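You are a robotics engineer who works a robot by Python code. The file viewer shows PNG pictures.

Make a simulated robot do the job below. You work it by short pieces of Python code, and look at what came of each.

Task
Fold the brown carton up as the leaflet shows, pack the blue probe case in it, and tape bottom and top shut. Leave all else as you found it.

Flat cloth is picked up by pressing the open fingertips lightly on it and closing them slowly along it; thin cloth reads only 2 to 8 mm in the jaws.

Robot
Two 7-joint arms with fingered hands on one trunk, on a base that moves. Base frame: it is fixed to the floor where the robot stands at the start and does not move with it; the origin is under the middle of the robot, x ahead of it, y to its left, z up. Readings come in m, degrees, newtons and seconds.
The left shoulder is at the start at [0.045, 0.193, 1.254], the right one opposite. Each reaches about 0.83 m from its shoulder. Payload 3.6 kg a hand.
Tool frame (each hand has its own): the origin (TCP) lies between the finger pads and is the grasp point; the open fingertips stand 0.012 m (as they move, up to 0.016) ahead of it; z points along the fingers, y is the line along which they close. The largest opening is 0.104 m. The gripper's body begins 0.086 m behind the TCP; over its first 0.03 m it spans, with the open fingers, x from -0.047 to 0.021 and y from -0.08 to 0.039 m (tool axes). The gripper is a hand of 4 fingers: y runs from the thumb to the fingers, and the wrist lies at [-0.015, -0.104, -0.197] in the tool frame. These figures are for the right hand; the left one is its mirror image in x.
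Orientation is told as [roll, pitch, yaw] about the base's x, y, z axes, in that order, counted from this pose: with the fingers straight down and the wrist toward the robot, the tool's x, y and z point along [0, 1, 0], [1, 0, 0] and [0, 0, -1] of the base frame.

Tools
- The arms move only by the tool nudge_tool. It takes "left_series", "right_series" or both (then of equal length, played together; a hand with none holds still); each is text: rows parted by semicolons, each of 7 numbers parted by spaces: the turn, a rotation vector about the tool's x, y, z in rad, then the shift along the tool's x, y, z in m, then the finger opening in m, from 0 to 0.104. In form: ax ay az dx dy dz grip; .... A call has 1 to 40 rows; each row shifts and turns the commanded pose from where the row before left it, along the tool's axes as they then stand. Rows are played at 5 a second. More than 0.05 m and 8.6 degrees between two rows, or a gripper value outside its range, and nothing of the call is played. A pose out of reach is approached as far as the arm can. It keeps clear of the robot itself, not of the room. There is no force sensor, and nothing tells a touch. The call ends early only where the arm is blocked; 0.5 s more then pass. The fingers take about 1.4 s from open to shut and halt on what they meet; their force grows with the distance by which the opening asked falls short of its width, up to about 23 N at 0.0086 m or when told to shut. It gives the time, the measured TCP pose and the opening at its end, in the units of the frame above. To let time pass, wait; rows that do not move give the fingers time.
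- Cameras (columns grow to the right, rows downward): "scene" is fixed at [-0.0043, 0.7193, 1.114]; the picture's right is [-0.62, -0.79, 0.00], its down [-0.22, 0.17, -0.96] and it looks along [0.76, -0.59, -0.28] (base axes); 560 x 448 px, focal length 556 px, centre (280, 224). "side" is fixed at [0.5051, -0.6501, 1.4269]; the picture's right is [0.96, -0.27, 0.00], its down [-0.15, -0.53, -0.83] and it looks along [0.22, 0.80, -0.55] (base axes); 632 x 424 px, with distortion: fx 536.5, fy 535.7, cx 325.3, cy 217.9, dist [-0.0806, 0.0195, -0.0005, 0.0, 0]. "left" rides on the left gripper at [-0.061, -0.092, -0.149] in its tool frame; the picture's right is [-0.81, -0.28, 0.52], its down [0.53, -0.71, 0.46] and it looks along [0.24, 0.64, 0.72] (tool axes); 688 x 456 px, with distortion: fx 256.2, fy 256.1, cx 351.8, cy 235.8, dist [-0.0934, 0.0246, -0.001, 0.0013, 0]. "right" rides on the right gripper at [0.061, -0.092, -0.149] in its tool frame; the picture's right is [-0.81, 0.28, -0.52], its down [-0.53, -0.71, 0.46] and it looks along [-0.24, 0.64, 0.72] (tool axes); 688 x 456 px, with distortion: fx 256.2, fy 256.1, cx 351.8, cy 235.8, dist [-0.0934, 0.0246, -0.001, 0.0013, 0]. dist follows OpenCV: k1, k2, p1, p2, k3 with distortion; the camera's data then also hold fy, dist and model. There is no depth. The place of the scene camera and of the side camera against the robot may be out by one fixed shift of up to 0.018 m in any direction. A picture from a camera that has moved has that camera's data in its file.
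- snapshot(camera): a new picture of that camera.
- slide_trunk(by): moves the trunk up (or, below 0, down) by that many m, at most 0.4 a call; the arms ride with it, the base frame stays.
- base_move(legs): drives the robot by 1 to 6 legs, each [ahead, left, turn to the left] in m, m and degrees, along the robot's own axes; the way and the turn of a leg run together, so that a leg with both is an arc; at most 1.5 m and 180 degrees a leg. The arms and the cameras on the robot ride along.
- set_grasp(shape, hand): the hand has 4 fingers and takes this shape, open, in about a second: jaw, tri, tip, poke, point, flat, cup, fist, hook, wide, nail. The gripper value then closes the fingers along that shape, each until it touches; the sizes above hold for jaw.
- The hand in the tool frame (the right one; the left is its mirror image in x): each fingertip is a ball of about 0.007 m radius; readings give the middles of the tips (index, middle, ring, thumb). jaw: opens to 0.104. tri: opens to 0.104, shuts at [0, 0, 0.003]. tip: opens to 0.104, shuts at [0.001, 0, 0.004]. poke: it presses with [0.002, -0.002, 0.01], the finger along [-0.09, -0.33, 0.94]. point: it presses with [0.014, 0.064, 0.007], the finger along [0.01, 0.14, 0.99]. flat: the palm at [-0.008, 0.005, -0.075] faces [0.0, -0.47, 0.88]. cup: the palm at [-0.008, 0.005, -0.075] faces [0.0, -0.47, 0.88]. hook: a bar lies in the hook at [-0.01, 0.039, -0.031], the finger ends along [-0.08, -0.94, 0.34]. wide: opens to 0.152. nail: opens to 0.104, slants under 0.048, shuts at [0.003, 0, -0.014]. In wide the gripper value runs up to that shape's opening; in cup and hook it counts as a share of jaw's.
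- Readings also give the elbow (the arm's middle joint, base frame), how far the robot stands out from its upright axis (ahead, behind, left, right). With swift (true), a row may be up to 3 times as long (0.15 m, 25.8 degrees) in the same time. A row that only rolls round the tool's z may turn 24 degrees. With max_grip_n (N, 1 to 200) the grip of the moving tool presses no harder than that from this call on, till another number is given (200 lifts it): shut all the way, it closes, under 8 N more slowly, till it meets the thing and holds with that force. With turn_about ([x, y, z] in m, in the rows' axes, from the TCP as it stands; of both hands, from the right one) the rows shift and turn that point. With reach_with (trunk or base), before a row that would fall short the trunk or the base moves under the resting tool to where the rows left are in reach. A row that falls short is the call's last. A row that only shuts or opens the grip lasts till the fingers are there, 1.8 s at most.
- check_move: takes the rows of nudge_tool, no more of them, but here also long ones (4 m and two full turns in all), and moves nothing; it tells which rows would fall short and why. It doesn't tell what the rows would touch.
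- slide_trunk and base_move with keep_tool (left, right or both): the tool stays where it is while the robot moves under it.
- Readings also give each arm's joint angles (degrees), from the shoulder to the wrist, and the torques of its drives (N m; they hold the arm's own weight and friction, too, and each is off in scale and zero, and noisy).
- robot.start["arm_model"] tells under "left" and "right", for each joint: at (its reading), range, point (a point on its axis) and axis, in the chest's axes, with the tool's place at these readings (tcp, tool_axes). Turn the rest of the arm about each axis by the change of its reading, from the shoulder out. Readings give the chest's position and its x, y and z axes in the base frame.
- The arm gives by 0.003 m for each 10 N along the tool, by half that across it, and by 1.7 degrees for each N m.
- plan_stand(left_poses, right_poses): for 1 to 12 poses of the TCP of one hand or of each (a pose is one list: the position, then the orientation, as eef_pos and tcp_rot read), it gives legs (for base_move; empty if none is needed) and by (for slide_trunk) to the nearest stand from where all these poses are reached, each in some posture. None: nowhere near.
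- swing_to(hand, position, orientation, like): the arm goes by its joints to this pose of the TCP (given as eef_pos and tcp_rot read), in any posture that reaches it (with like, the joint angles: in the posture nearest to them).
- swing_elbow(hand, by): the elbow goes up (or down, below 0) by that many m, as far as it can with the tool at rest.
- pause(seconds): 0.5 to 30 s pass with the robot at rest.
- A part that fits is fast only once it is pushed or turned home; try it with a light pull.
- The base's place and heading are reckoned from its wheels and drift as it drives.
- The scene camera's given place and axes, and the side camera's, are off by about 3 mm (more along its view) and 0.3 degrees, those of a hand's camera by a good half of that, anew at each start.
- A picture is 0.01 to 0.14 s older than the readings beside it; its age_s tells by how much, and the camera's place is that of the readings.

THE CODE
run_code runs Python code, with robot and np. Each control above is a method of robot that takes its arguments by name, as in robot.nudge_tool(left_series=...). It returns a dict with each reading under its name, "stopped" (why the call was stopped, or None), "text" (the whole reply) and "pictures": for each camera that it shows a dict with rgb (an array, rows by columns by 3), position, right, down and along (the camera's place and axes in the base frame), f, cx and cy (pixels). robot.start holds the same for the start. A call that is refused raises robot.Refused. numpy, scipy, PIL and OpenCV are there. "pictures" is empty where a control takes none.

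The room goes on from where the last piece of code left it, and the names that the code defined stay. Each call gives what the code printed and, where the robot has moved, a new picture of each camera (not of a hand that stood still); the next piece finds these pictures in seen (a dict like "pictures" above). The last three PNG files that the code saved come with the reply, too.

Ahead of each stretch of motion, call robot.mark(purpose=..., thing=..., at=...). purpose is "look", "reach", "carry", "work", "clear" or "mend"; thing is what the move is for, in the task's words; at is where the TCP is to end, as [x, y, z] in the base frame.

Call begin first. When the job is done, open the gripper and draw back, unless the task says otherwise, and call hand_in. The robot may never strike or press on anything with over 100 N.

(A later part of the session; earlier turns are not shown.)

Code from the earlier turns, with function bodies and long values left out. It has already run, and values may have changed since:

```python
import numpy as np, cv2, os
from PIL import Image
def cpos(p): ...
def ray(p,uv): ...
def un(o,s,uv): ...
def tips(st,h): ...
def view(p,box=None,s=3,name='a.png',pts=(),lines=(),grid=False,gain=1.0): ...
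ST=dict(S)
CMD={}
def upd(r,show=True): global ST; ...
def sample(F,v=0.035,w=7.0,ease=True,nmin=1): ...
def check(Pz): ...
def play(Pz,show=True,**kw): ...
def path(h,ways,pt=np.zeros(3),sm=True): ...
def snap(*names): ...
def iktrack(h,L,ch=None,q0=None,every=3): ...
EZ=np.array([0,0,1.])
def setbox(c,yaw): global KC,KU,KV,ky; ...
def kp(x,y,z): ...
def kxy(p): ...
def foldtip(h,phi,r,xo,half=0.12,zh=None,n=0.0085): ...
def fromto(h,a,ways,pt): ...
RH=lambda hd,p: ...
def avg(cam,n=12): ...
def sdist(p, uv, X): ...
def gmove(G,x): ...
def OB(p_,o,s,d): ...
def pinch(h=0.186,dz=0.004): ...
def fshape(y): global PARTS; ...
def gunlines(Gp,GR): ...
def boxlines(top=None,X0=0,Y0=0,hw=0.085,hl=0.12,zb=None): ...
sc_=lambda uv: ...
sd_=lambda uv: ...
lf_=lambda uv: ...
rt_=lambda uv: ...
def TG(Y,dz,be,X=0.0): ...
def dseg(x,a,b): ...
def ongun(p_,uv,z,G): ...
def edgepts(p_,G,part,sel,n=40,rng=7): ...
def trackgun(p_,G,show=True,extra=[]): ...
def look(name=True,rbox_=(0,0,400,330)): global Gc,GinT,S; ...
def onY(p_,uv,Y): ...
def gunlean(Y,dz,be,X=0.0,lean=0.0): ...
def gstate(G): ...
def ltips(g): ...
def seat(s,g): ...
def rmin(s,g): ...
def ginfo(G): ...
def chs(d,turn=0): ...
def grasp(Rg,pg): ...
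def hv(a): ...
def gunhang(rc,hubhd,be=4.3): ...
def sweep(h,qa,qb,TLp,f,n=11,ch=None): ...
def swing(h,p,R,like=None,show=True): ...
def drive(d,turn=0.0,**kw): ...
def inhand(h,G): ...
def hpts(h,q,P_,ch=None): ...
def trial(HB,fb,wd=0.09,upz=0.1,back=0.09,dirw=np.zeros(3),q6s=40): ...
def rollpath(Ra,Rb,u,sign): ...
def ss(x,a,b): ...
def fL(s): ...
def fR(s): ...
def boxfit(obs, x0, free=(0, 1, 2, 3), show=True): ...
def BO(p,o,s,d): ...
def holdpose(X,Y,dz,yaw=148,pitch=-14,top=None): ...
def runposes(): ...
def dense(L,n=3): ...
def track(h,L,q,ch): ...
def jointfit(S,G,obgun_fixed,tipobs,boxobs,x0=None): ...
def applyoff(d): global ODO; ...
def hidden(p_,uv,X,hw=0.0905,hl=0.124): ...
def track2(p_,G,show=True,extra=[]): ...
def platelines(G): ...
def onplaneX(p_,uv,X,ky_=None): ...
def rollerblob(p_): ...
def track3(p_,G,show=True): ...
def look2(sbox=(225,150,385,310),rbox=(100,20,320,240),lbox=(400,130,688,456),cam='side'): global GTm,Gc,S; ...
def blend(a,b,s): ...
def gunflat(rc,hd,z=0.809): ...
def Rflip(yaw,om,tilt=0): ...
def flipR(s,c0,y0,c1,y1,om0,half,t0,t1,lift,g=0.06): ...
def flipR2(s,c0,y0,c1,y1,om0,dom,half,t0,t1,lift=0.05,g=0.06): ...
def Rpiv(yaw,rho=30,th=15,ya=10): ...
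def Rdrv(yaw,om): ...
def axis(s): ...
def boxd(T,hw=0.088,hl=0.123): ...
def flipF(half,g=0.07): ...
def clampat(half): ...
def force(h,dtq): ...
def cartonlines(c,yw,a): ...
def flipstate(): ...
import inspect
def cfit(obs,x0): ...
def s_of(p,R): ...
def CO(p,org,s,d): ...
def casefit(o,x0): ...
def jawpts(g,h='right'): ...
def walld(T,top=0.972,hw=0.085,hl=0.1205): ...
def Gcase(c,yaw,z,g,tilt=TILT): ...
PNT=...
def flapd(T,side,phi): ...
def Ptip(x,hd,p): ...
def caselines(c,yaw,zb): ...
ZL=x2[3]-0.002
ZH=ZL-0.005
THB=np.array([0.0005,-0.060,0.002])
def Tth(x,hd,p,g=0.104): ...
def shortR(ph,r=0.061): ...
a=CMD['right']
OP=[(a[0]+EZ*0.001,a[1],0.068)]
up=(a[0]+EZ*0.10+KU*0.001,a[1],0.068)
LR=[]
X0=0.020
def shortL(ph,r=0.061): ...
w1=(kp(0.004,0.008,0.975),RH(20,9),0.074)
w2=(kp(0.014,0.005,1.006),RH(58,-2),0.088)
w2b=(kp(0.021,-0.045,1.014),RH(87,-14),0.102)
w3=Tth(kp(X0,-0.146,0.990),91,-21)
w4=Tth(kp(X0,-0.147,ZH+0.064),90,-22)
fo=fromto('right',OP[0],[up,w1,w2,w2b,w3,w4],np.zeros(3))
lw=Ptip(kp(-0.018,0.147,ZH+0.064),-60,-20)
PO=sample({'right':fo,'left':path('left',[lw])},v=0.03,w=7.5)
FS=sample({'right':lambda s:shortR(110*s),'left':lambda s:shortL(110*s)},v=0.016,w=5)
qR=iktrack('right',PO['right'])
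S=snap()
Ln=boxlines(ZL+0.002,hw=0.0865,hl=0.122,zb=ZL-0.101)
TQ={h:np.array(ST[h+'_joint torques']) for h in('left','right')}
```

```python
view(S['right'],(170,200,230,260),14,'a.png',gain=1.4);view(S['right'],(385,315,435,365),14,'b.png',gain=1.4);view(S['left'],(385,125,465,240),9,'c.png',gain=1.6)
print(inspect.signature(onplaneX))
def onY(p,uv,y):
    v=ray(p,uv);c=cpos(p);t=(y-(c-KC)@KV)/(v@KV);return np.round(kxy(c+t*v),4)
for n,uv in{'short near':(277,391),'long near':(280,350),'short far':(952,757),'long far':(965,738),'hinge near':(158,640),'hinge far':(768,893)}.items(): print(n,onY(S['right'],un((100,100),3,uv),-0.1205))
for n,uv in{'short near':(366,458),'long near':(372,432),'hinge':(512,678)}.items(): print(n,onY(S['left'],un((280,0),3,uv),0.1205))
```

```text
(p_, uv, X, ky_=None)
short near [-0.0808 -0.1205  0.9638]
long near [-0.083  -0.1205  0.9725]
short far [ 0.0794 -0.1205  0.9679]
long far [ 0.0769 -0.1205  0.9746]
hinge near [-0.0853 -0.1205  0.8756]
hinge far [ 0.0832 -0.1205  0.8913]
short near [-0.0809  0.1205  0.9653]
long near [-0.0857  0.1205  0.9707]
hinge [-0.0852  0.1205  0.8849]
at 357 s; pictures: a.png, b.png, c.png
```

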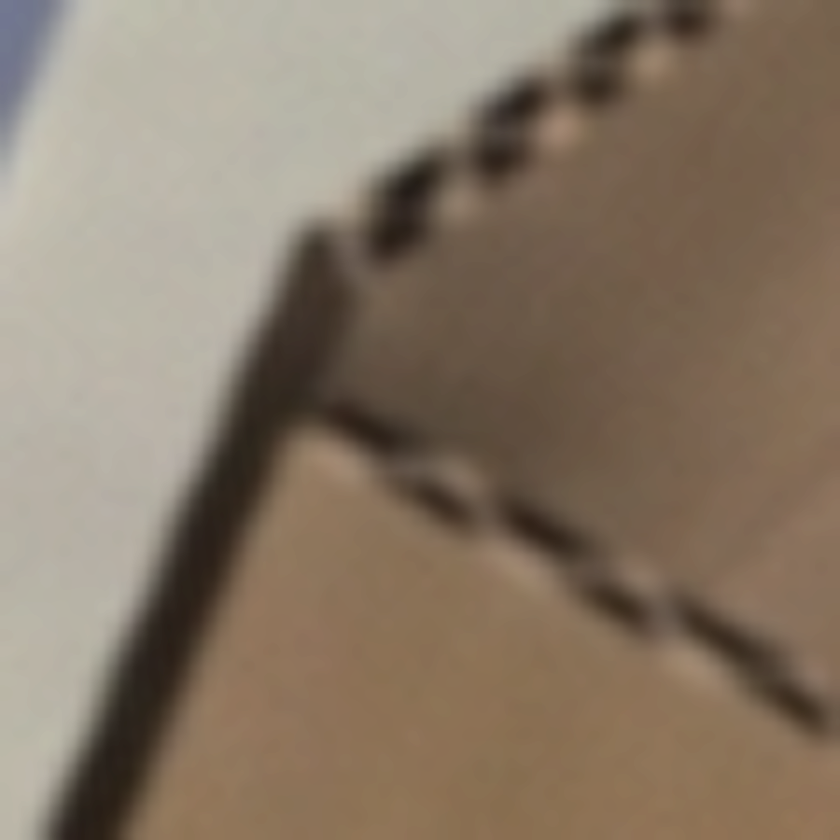

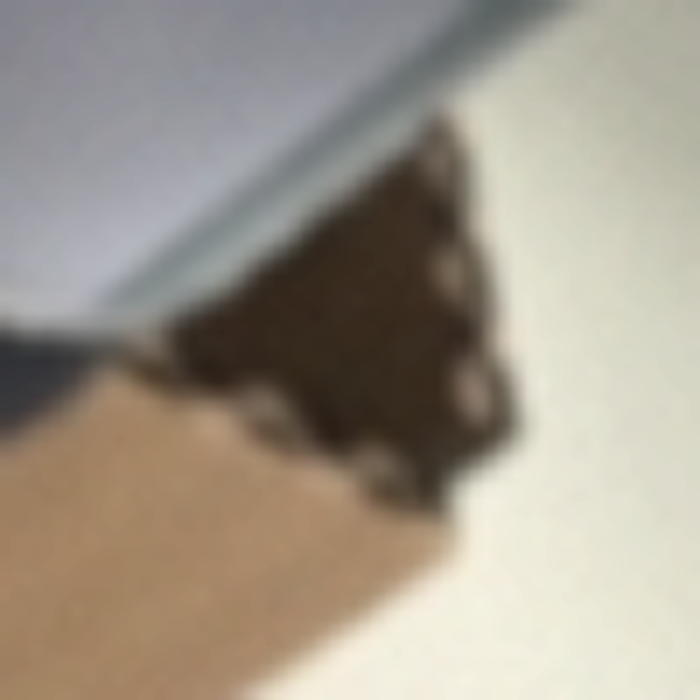

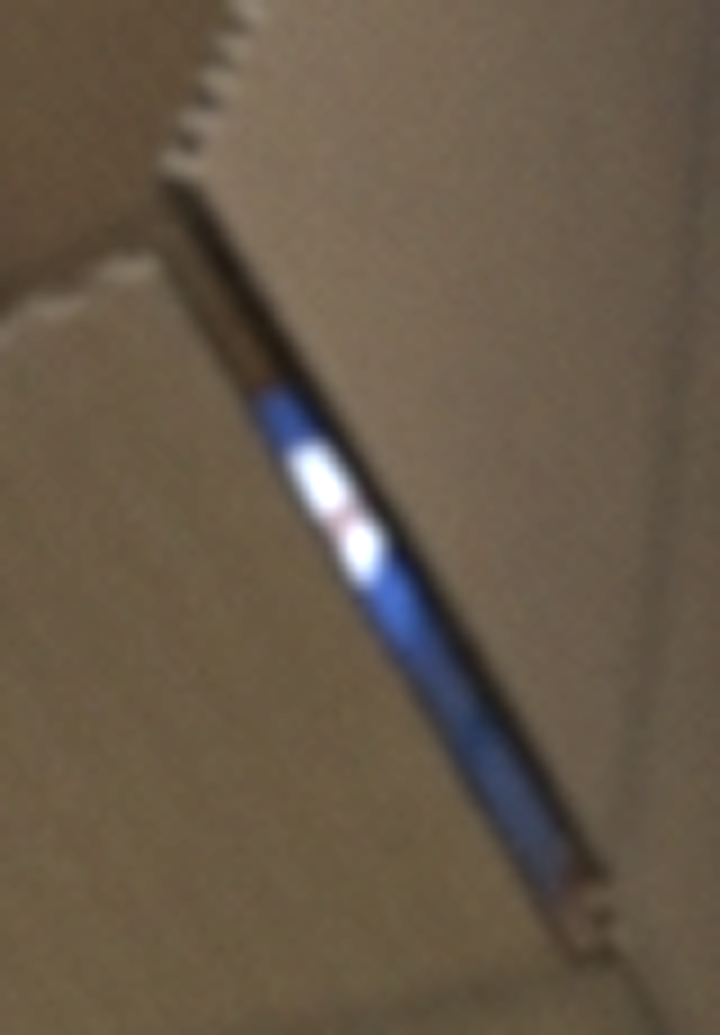

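```python
from scipy.interpolate import PchipInterpolator as PI_
u_=[0,1,2,3,4,5,6,7,8]
tabR=PI_(u_,np.array([[0,-0.0175,90,-22],[0,-0.012,85,-8],[0,0,76,-7],[14,0,76,-9],[30,0,84,-13],[50,0,90,-14],[72,0,90,-11],[92,0,90,-5],[110,0,90,0]]))
tabL=PI_(u_,np.array([[0,0.0175],[0,0.012],[0,0],[15,0],[36,0],[60,0],[80,0],[96,0],[108,0]]))
def sR(u):
    ph,dy,hd,p=tabR(u);return Tth(foldtip('right',ph,0.0625,X0,half=0.1205)+KV*dy,hd,p)
def sL(u):
    ph,dy=tabL(u);p,R,g=shortL(ph,0.0625);return (p+KV*dy+KU*0.002*min(1,u),R,g)
for u in np.arange(0,8.1,0.5):
    p,R,g=sR(u);T=p+jawpts(g)@R.T;pl,Rl,_=sL(u);TL=pl+PNT@Rl.T
    print(u,'own',flapd(np.delete(T,3,0),'r',tabR(u)[0]),'left',flapd(T,'l',tabL(u)[0]),'far',flapd(T,'f',3),'ring',np.round(kxy(T[2])-[0,0,ZH],3),'Lnear',flapd(TL,'n',2)[0])
F1=sample({'right':lambda s:sR(4*s),'left':lambda s:sL(4*s)},v=0.012,w=6)
F2_=sample({'right':lambda s:sR(4+4*s),'left':lambda s:sL(4+4*s)},v=0.014,w=5)
check({h:F1[h]+F2_[h] for h in F1});print(len(F1['left']),len(F2_['left']))
```

```text
0.0 own (0.03, 7) left (0.148, 0) far (0.028, 2) ring [ 0.048 -0.037  0.109] Lnear 0.061
0.5 own (0.024, 7) left (0.14, 0) far (0.019, 2) ring [ 0.053 -0.03   0.091] Lnear 0.061
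1.0 own (0.019, 7) left (0.132, 4) far (0.014, 2) ring [ 0.059 -0.026  0.081] Lnear 0.059
1.5 own (0.012, 7) left (0.126, 4) far (0.003, 2) ring [ 0.069 -0.023  0.08 ] Lnear 0.054
2.0 own (0.006, 7) left (0.122, 4) far (-0.004, 2) ring [ 0.076 -0.022  0.079] Lnear 0.05
2.5 own (0.009, 7) left (0.109, 4) far (-0.004, 2) ring [ 0.076 -0.016  0.081] Lnear 0.047
3.0 own (0.013, 7) left (0.088, 4) far (-0.004, 2) ring [ 0.076 -0.007  0.083] Lnear 0.04
3.5 own (0.017, 7) left (0.065, 0) far (0.002, 2) ring [0.07  0.004 0.086] Lnear 0.037
4.0 own (0.021, 7) left (0.043, 0) far (0.012, 2) ring [0.06  0.015 0.087] Lnear 0.029
4.5 own (0.023, 7) left (0.026, 0) far (0.019, 2) ring [0.053 0.027 0.084] Lnear 0.022
5.0 own (0.026, 7) left (0.022, 0) far (0.02, 5) ring [0.048 0.037 0.077] Lnear 0.019
5.5 own (0.027, 7) left (0.026, 0) far (0.016, 5) ring [0.049 0.046 0.066] Lnear 0.019
6.0 own (0.027, 7) left (0.027, 0) far (0.016, 5) ring [0.049 0.053 0.052] Lnear 0.02
6.5 own (0.027, 7) left (0.022, 0) far (0.011, 7) ring [0.048 0.058 0.036] Lnear 0.021
7.0 own (0.026, 7) left (0.012, 1) far (0.012, 7) ring [0.049 0.061 0.019] Lnear 0.021
7.5 own (0.026, 7) left (0.003, 1) far (0.012, 13) ring [0.048 0.061 0.003] Lnear 0.022
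8.0 own (0.024, 7) left (-0.004, 0) far (0.012, 11) ring [ 0.049  0.06  -0.011] Lnear 0.022
18 rows; check: every row is in reach
left fingertips at the last pose, as now bent (base frame): [[0.595, 0.105, 0.869], [0.584, 0.177, 0.928], [0.596, 0.186, 0.933], [0.577, 0.13, 0.897]]
right fingertips at the last pose, as now bent (base frame): [[0.627, 0.105, 0.865], [0.645, 0.106, 0.864], [0.663, 0.106, 0.868], [0.631, -0.012, 0.866]]
9 9
at 357 s; pictures: scene, side
```

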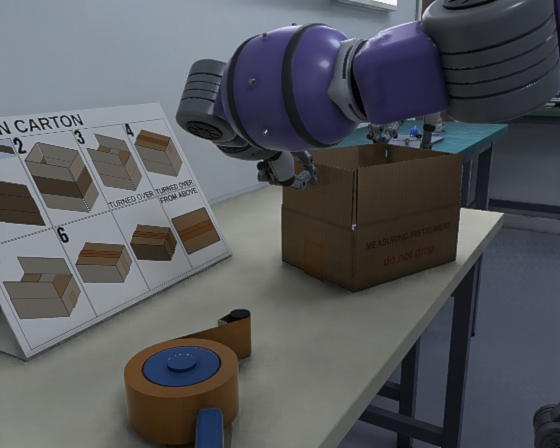

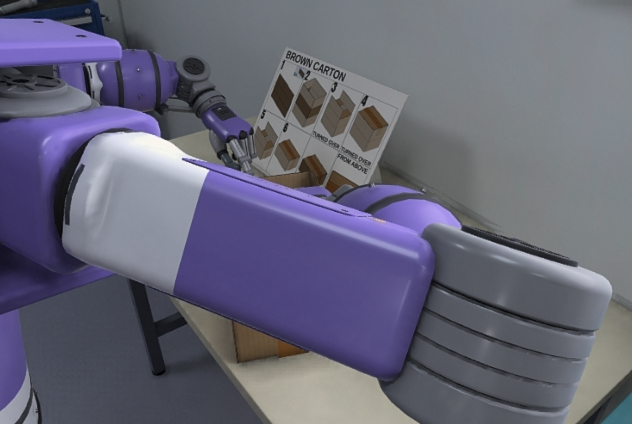

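```python
F1=sample({'right':lambda s:sR(3*s),'left':lambda s:sL(3*s)},v=0.011,w=6)
robot.mark(purpose='work',thing='short top flaps of the carton',at=[float(v) for v in sR(8)[0]])
play(F1)
def fl_(): 
    for h in('left','right'): print(h,'F',np.round(force(h,np.array(ST[h+'_joint torques'])-TQ[h]),1),np.round([kxy(x)-[0,0,ZH] for x in tips(ST,h)],3).tolist())
def look3(rb=(100,100,520,456),lb=(280,0,540,320)):
    global S
    S=snap()
    view(S['right'],rb,3,'a.png',lines=boxlines(ZL,hw=0.0865,hl=0.122,zb=ZL-0.103),gain=1.3)
    view(S['scene'],(240,80,490,300),4,'b.png',gain=1.5,lines=boxlines(ZL+0.002,hw=0.0865,hl=0.122,zb=ZL-0.101))
    view(S['left'],lb,3,'c.png',gain=1.3,lines=boxlines(ZL,hw=0.0865,hl=0.122,zb=ZL-0.103))
fl_();look3()
```

```text
t 358.6
left [0.581  0.2231 0.9292] [  0.1 -17.6 -60.9] err mm [-1.3  4.   6.1] deg [-0.4 -0.3  0.6] gap 0.096 q [72.9, 43.1, -62.6, 75.9, 119.0, -69.1, -81.2]
right [ 0.6465 -0.0155  0.9521] [ 0.1 -8.9 74.6] err mm [ 0.7 -4.5 -1.3] deg [-0.1  0.1  0.1] gap 0.104 q [99.4, 64.7, -107.7, 132.9, -148.5, 39.1, -126.0]
left F [ -0.7 -14.2  -5.5] [[-0.019, 0.13, 0.062], [-0.04, 0.202, 0.103], [-0.029, 0.212, 0.107], [-0.041, 0.148, 0.085]]
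right F [-2.7 16.8 -1.5] [[0.043, -0.003, 0.079], [0.06, -0.006, 0.078], [0.076, -0.011, 0.082], [0.024, -0.13, 0.065]]
at 359 s; pictures: scene, right, left, side, a.png, b.png, c.png
```

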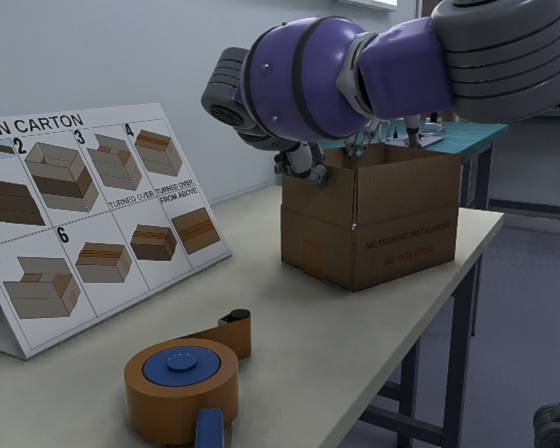

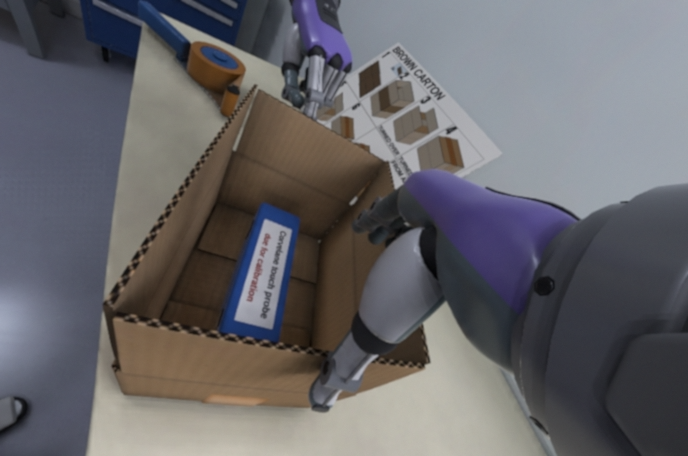

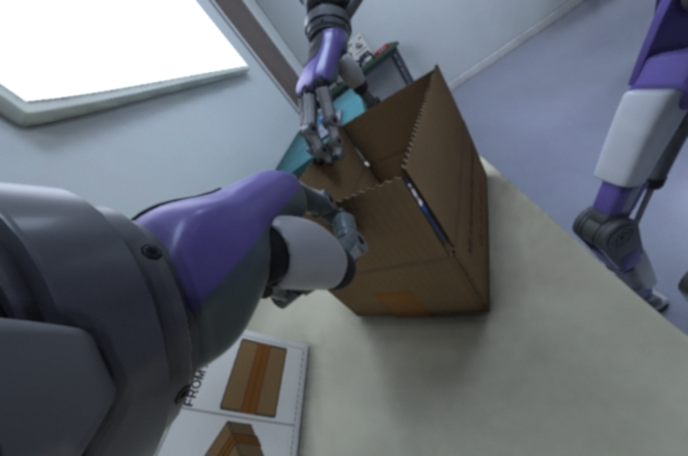

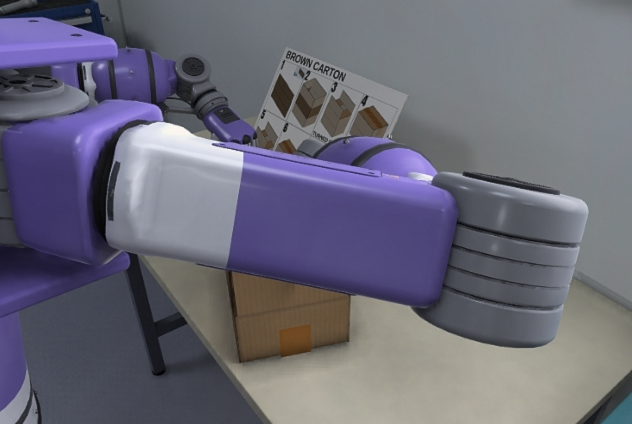

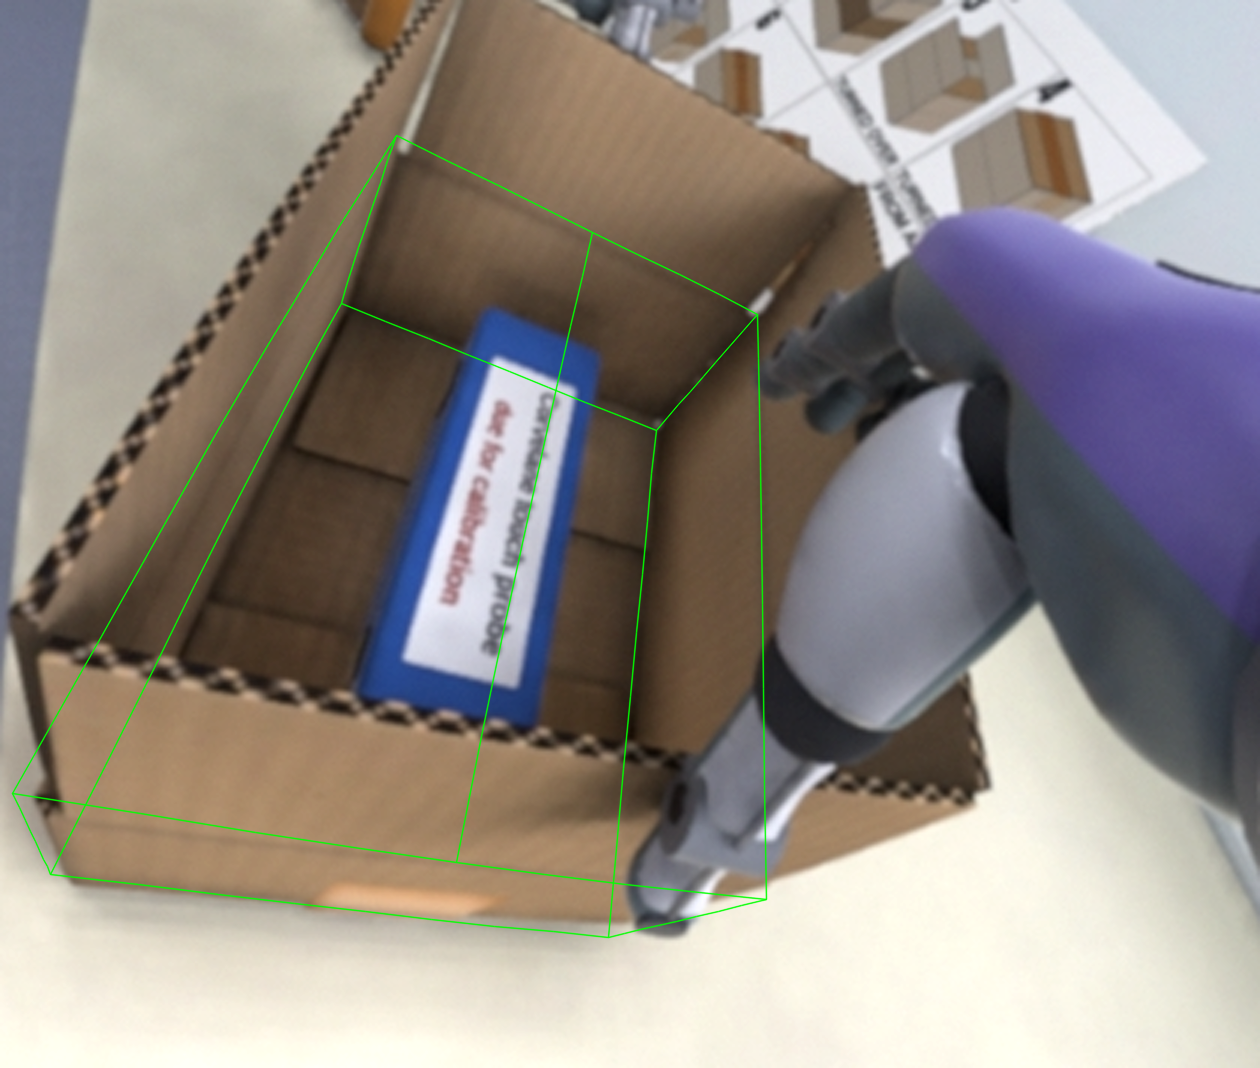

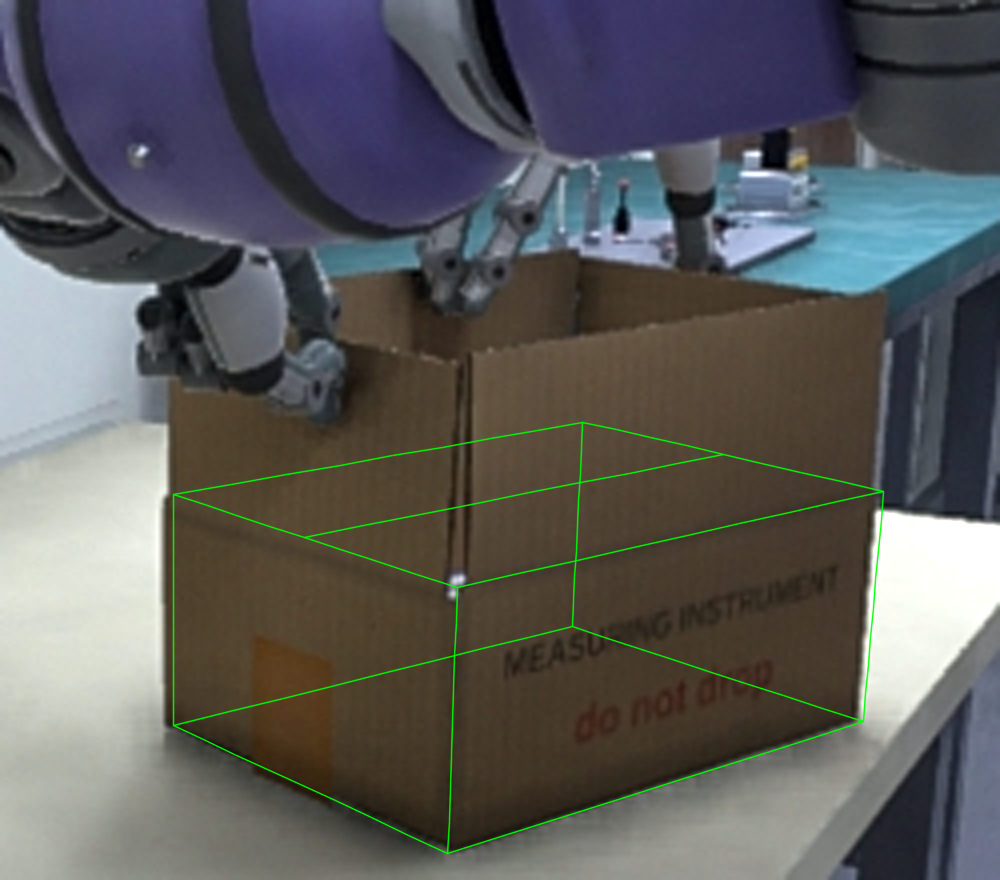

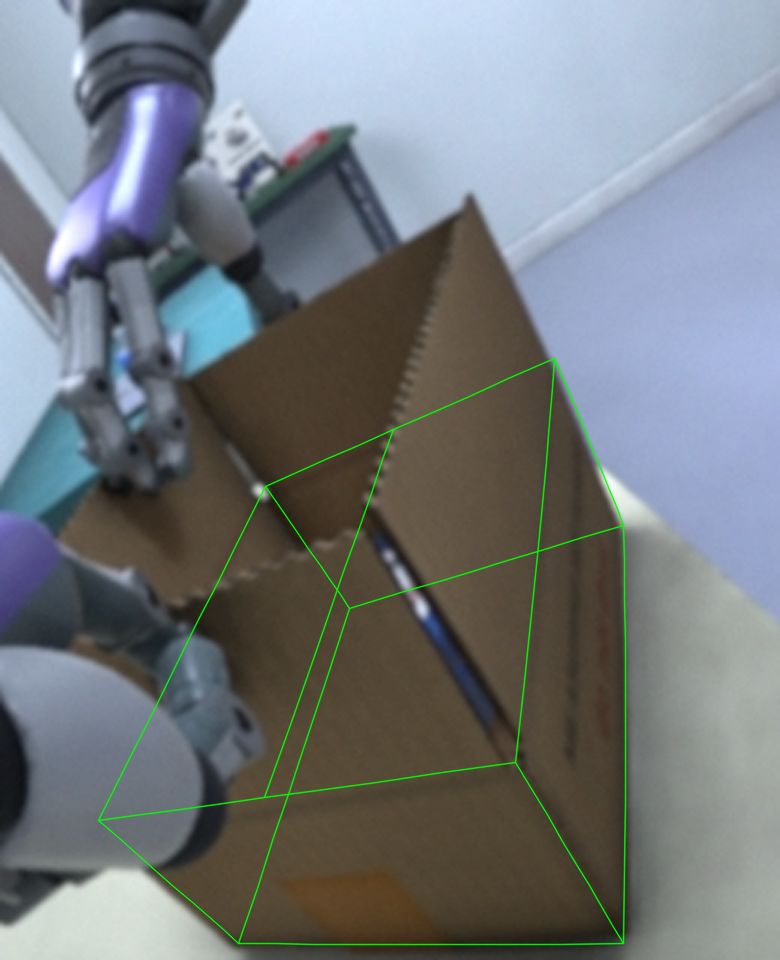

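```python
Sr=avg('right',6);Sl=avg('left',6)
def crop(p,b,s,g=1.5): 
    c=cv2.resize(p['rgb'][b[1]:b[3],b[0]:b[2]].astype(np.float32),None,fx=s,fy=s,interpolation=cv2.INTER_CUBIC);return np.clip(c*g,0,255).astype(np.uint8)
im=np.concatenate([np.concatenate([crop(Sr,(230,78,280,158),8),crop(Sr,(350,140,400,220),8),crop(Sr,(95,290,145,370),8),crop(Sr,(390,310,440,390),8)],1)],0)
Image.fromarray(im).save('a.png')
im=np.concatenate([crop(Sl,(390,150,465,260),7,1.8),crop(Sl,(325,110,400,220),7,1.8)],1);Image.fromarray(im).save('b.png')
```

```text
3.4475650465071044
4.682138575333288
at 359 s; pictures: a.png, b.png
```

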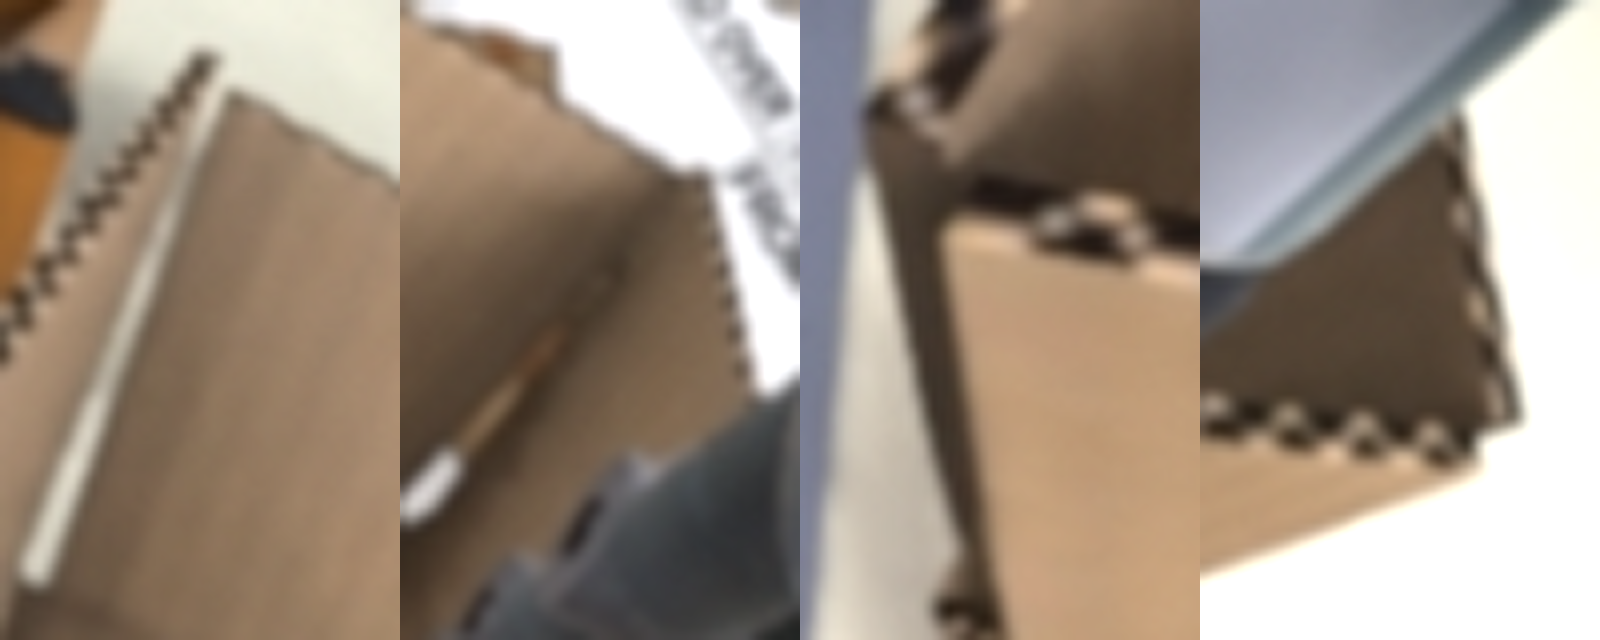

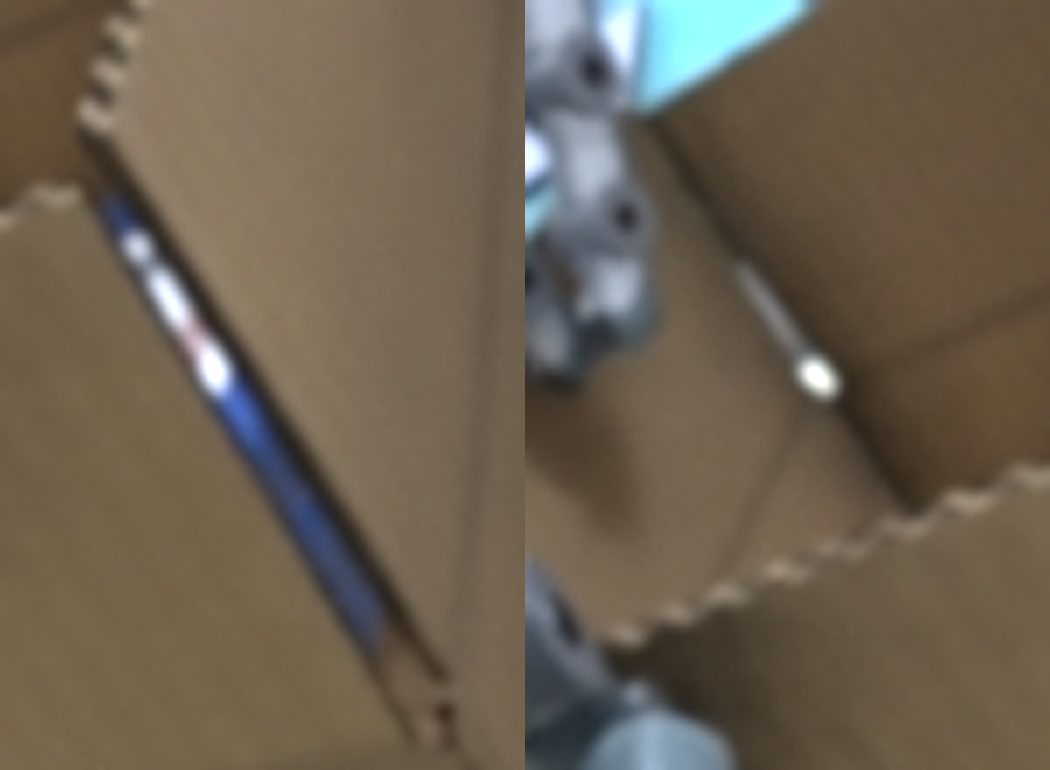

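```python
def sRr(ph,hd,p,x=X0): return Tth(foldtip('right',ph,0.0625,x,half=0.1205),hd,p)
def sLl(ph,x=0.002): p,R,g=shortL(ph,0.0625);return (p+KU*x,R,g)
F={'right':path('right',[sRr(7,75,-7,X0+0.001),sRr(7,71,-6.5,X0+0.001),sRr(7,67,-6.5,X0+0.001)]),'left':path('left',[sLl(7),sLl(7),sLl(7)])}
PZ=sample(F,v=0.004,w=2);check(PZ)
robot.mark(purpose='mend',thing='far long top flap',at=[float(v) for v in PZ['right'][-1][0]])
play(PZ);fl_();print(np.round(ST['right_fingertips'],3).tolist());look3((80,70,500,456))
```

```text
7 rows; check: every row is in reach
left fingertips at the last pose, as now bent (base frame): [[0.596, 0.179, 0.936], [0.578, 0.253, 0.976], [0.59, 0.263, 0.98], [0.575, 0.199, 0.959]]
right fingertips at the last pose, as now bent (base frame): [[0.673, 0.034, 0.955], [0.69, 0.027, 0.954], [0.704, 0.02, 0.958], [0.631, -0.088, 0.946]]
t 360.5
left [0.5836 0.2358 0.9233] [  0.2 -18.1 -60.2] err mm [0.8 8.4 1.3] deg [0.6 0.1 1.3] gap 0.096 q [72.5, 42.6, -61.9, 72.9, 119.7, -69.9, -83.3]
right [ 0.6519 -0.0238  0.9528] [-0.1 -6.6 68.6] err mm [-3.6 -2.3  1.7] deg [ 0.1 -0.1  3.1] gap 0.0992 q [98.5, 64.7, -106.1, 134.4, -149.2, 45.7, -121.1]
left F [ -5.1 -20.1   4.2] [[-0.013, 0.135, 0.062], [-0.038, 0.215, 0.097], [-0.028, 0.225, 0.101], [-0.038, 0.161, 0.079]]
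right F [11.7 16.3 -8.7] [[0.055, -0.012, 0.078], [0.07, -0.017, 0.077], [0.082, -0.021, 0.08], [0.026, -0.125, 0.065]]
[[0.007, 0.058, 0.003], [-0.01, 0.059, 0.004], [-0.022, 0.06, 0.001], [-0.005, -0.059, 0.002]]
at 360 s; pictures: scene, right, left, side, a.png, b.png, c.png
```

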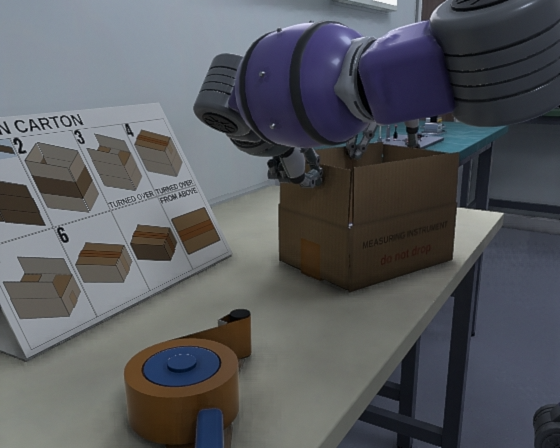

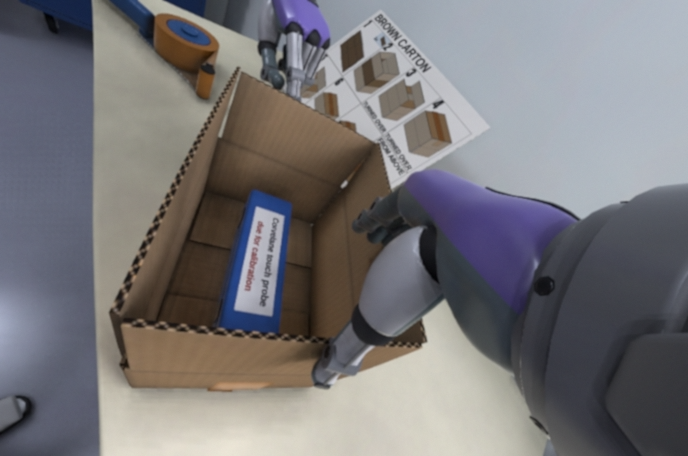

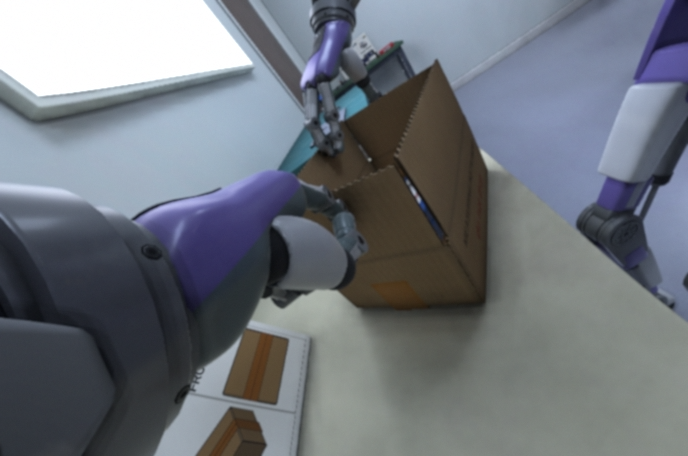

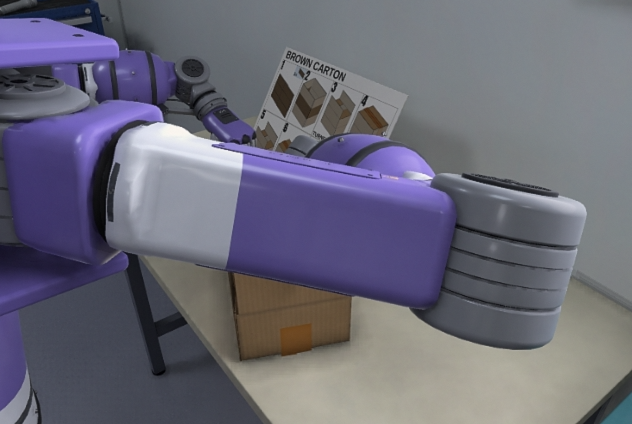

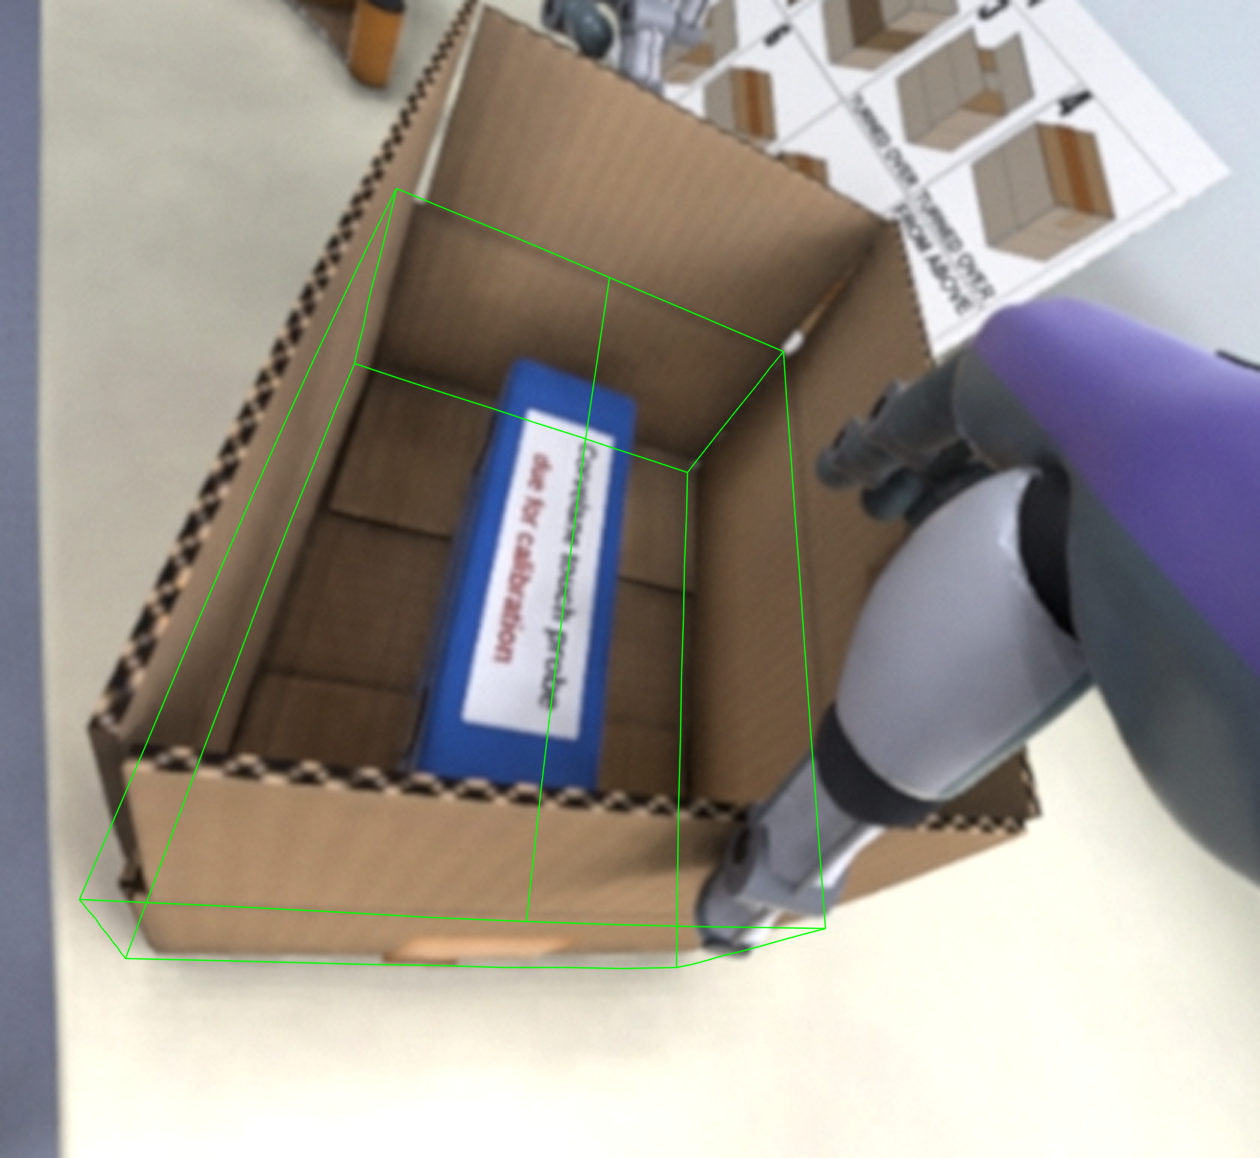

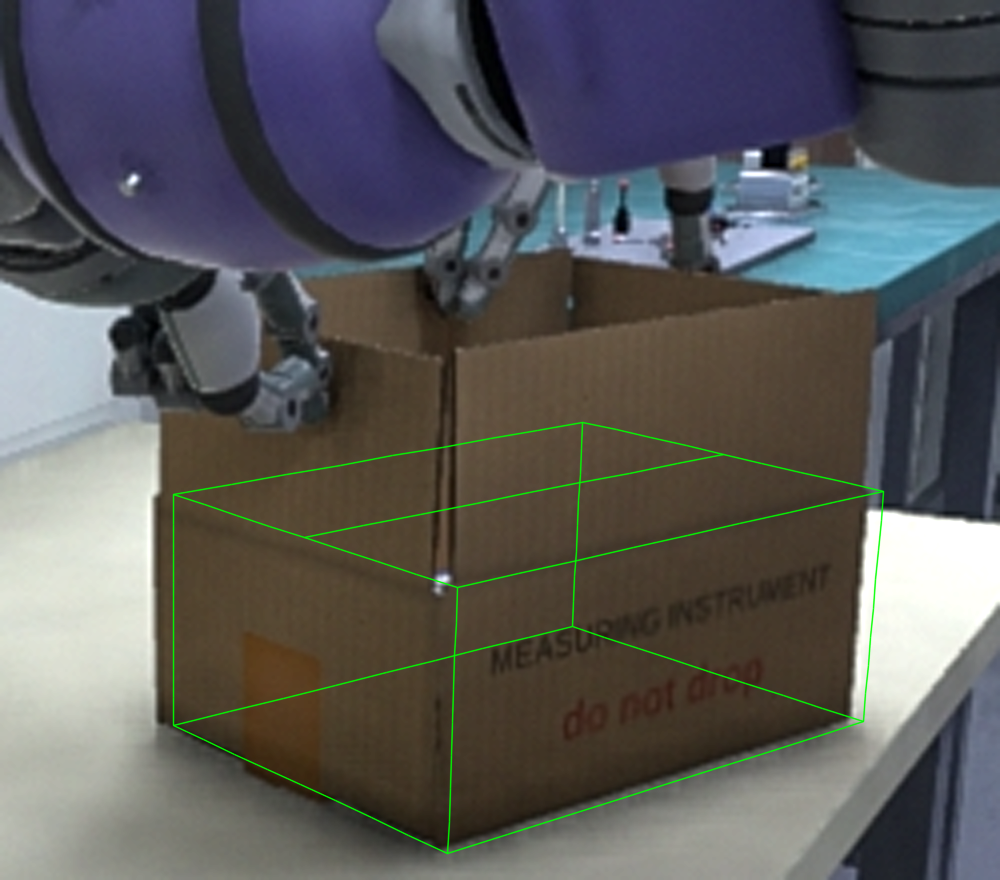

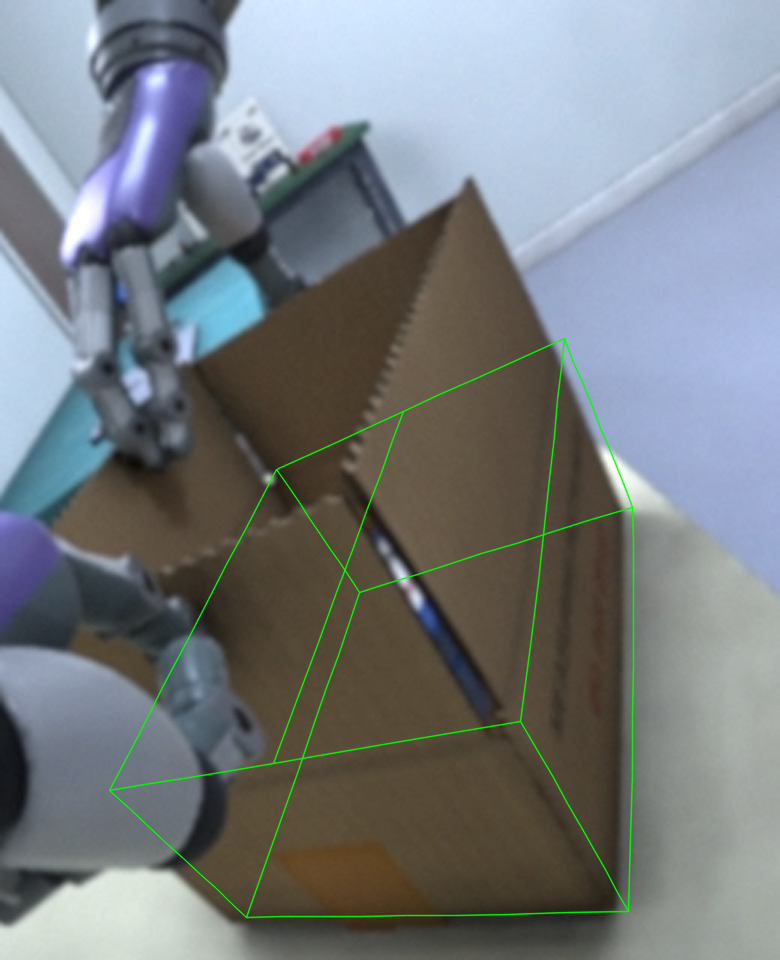

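```python
r=robot.snapshot(camera='right');print([k for k in r if k not in('pictures','text')])
try:
    upd(r);fl_();print(np.round(ST['left_fingertips'],4).tolist())
except Exception as e: print('e',e)
print(ST['left_joint torques'],TQ['left'],ST['right_joint torques'],TQ['right'])
Sr=avg('right',6)
im=np.concatenate([crop(Sr,(215,58,265,158),8),crop(Sr,(335,125,400,225),8),crop(Sr,(95,290,145,390),8),crop(Sr,(390,290,440,390),8)],1)
Image.fromarray(im).save('a.png')
```

```text
['stopped', 'taken']
t 360.5
left [0.5836 0.2358 0.9233] [  0.2 -18.1 -60.2] err mm [0.8 8.4 1.3] deg [0.6 0.1 1.3] gap 0.096 q [72.5, 42.6, -61.9, 72.9, 119.7, -69.9, -83.3]
right [ 0.6519 -0.0238  0.9528] [-0.1 -6.6 68.6] err mm [-3.6 -2.3  1.7] deg [ 0.1 -0.1  3.1] gap 0.0992 q [98.5, 64.7, -106.1, 134.4, -149.2, 45.7, -121.1]
left F [ -5.1 -20.1   4.2] [[-0.013, 0.135, 0.062], [-0.038, 0.215, 0.097], [-0.028, 0.225, 0.101], [-0.038, 0.161, 0.079]]
right F [11.7 16.3 -8.7] [[0.055, -0.012, 0.078], [0.07, -0.017, 0.077], [0.082, -0.021, 0.08], [0.026, -0.125, 0.065]]
[[-0.0104, 0.0596, 0.0008], [0.0103, -0.0072, -0.0579], [0.0242, -0.009, -0.0623], [-0.018, 0.0311, -0.0268]]
[11.0, -5.1, 4.62, 9.45, 3.93, -2.53, 0.3] [14.7   3.32  6.65  2.21  0.93  0.01  0.1 ] [11.74, -0.55, 5.27, -2.52, -1.69, -0.98, 2.05] [ 8.04  1.02  3.41  3.08 -0.2  -1.02  0.14]
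4.6638489204428195
at 360 s; pictures: a.png
```

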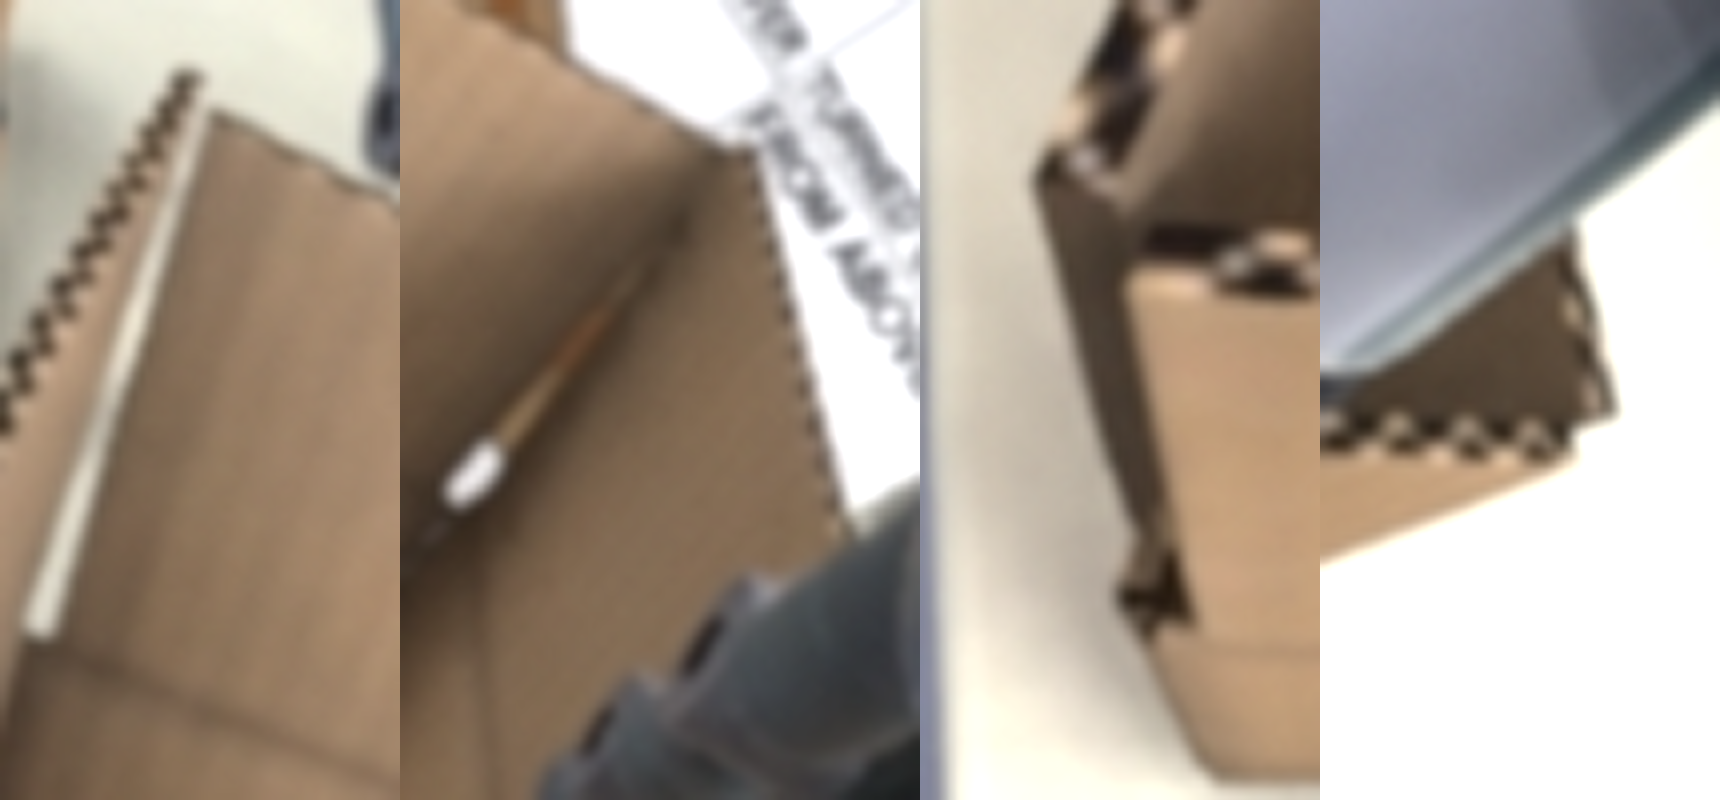

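```python
a=CMD['right'];b=CMD['left']
PZ=sample({'right':path('right',[(a[0]-KV*0.014,a[1],a[2])]),'left':path('left',[(b[0]+KV*0.022,b[1],b[2])])},v=0.006)
robot.mark(purpose='mend',thing='far long top flap',at=[float(v) for v in PZ['right'][-1][0]])
play(PZ);fl_();print(np.round(ST['right_fingertips'],3).tolist(),ST['right_joint torques']);look3((80,50,500,456))
```

```text
t 362.0
left [0.582  0.2488 0.924 ] [ -0.2 -18.6 -61.3] err mm [-1.4 -0.6  2. ] deg [-0.   0.2  0.1] gap 0.0 q [75.1, 41.7, -63.6, 67.8, 122.4, -73.1, -86.9]
right [ 0.6545 -0.0359  0.9526] [-0.2 -6.4 66.7] err mm [-0.6 -0.4  1.5] deg [-0.2 -0.1  1.2] gap 0.0995 q [98.3, 66.9, -105.8, 135.7, -149.7, 46.4, -120.3]
left F [-0.4 -2.1 -0.3] [[-0.021, 0.128, 0.077], [-0.039, 0.229, 0.097], [-0.029, 0.238, 0.101], [-0.041, 0.174, 0.08]]
right F [ 3.8  3.6 -2.2] [[0.06, -0.025, 0.077], [0.077, -0.032, 0.076], [0.099, -0.041, 0.079], [0.016, -0.118, 0.063]]
[[0.007, 0.058, 0.003], [-0.012, 0.058, 0.004], [-0.036, 0.058, 0.001], [0.012, -0.046, 0.005]] [9.33, 0.72, 3.77, 1.39, -0.74, -0.32, 0.4]
at 362 s; pictures: scene, right, left, side, a.png, b.png, c.png
```

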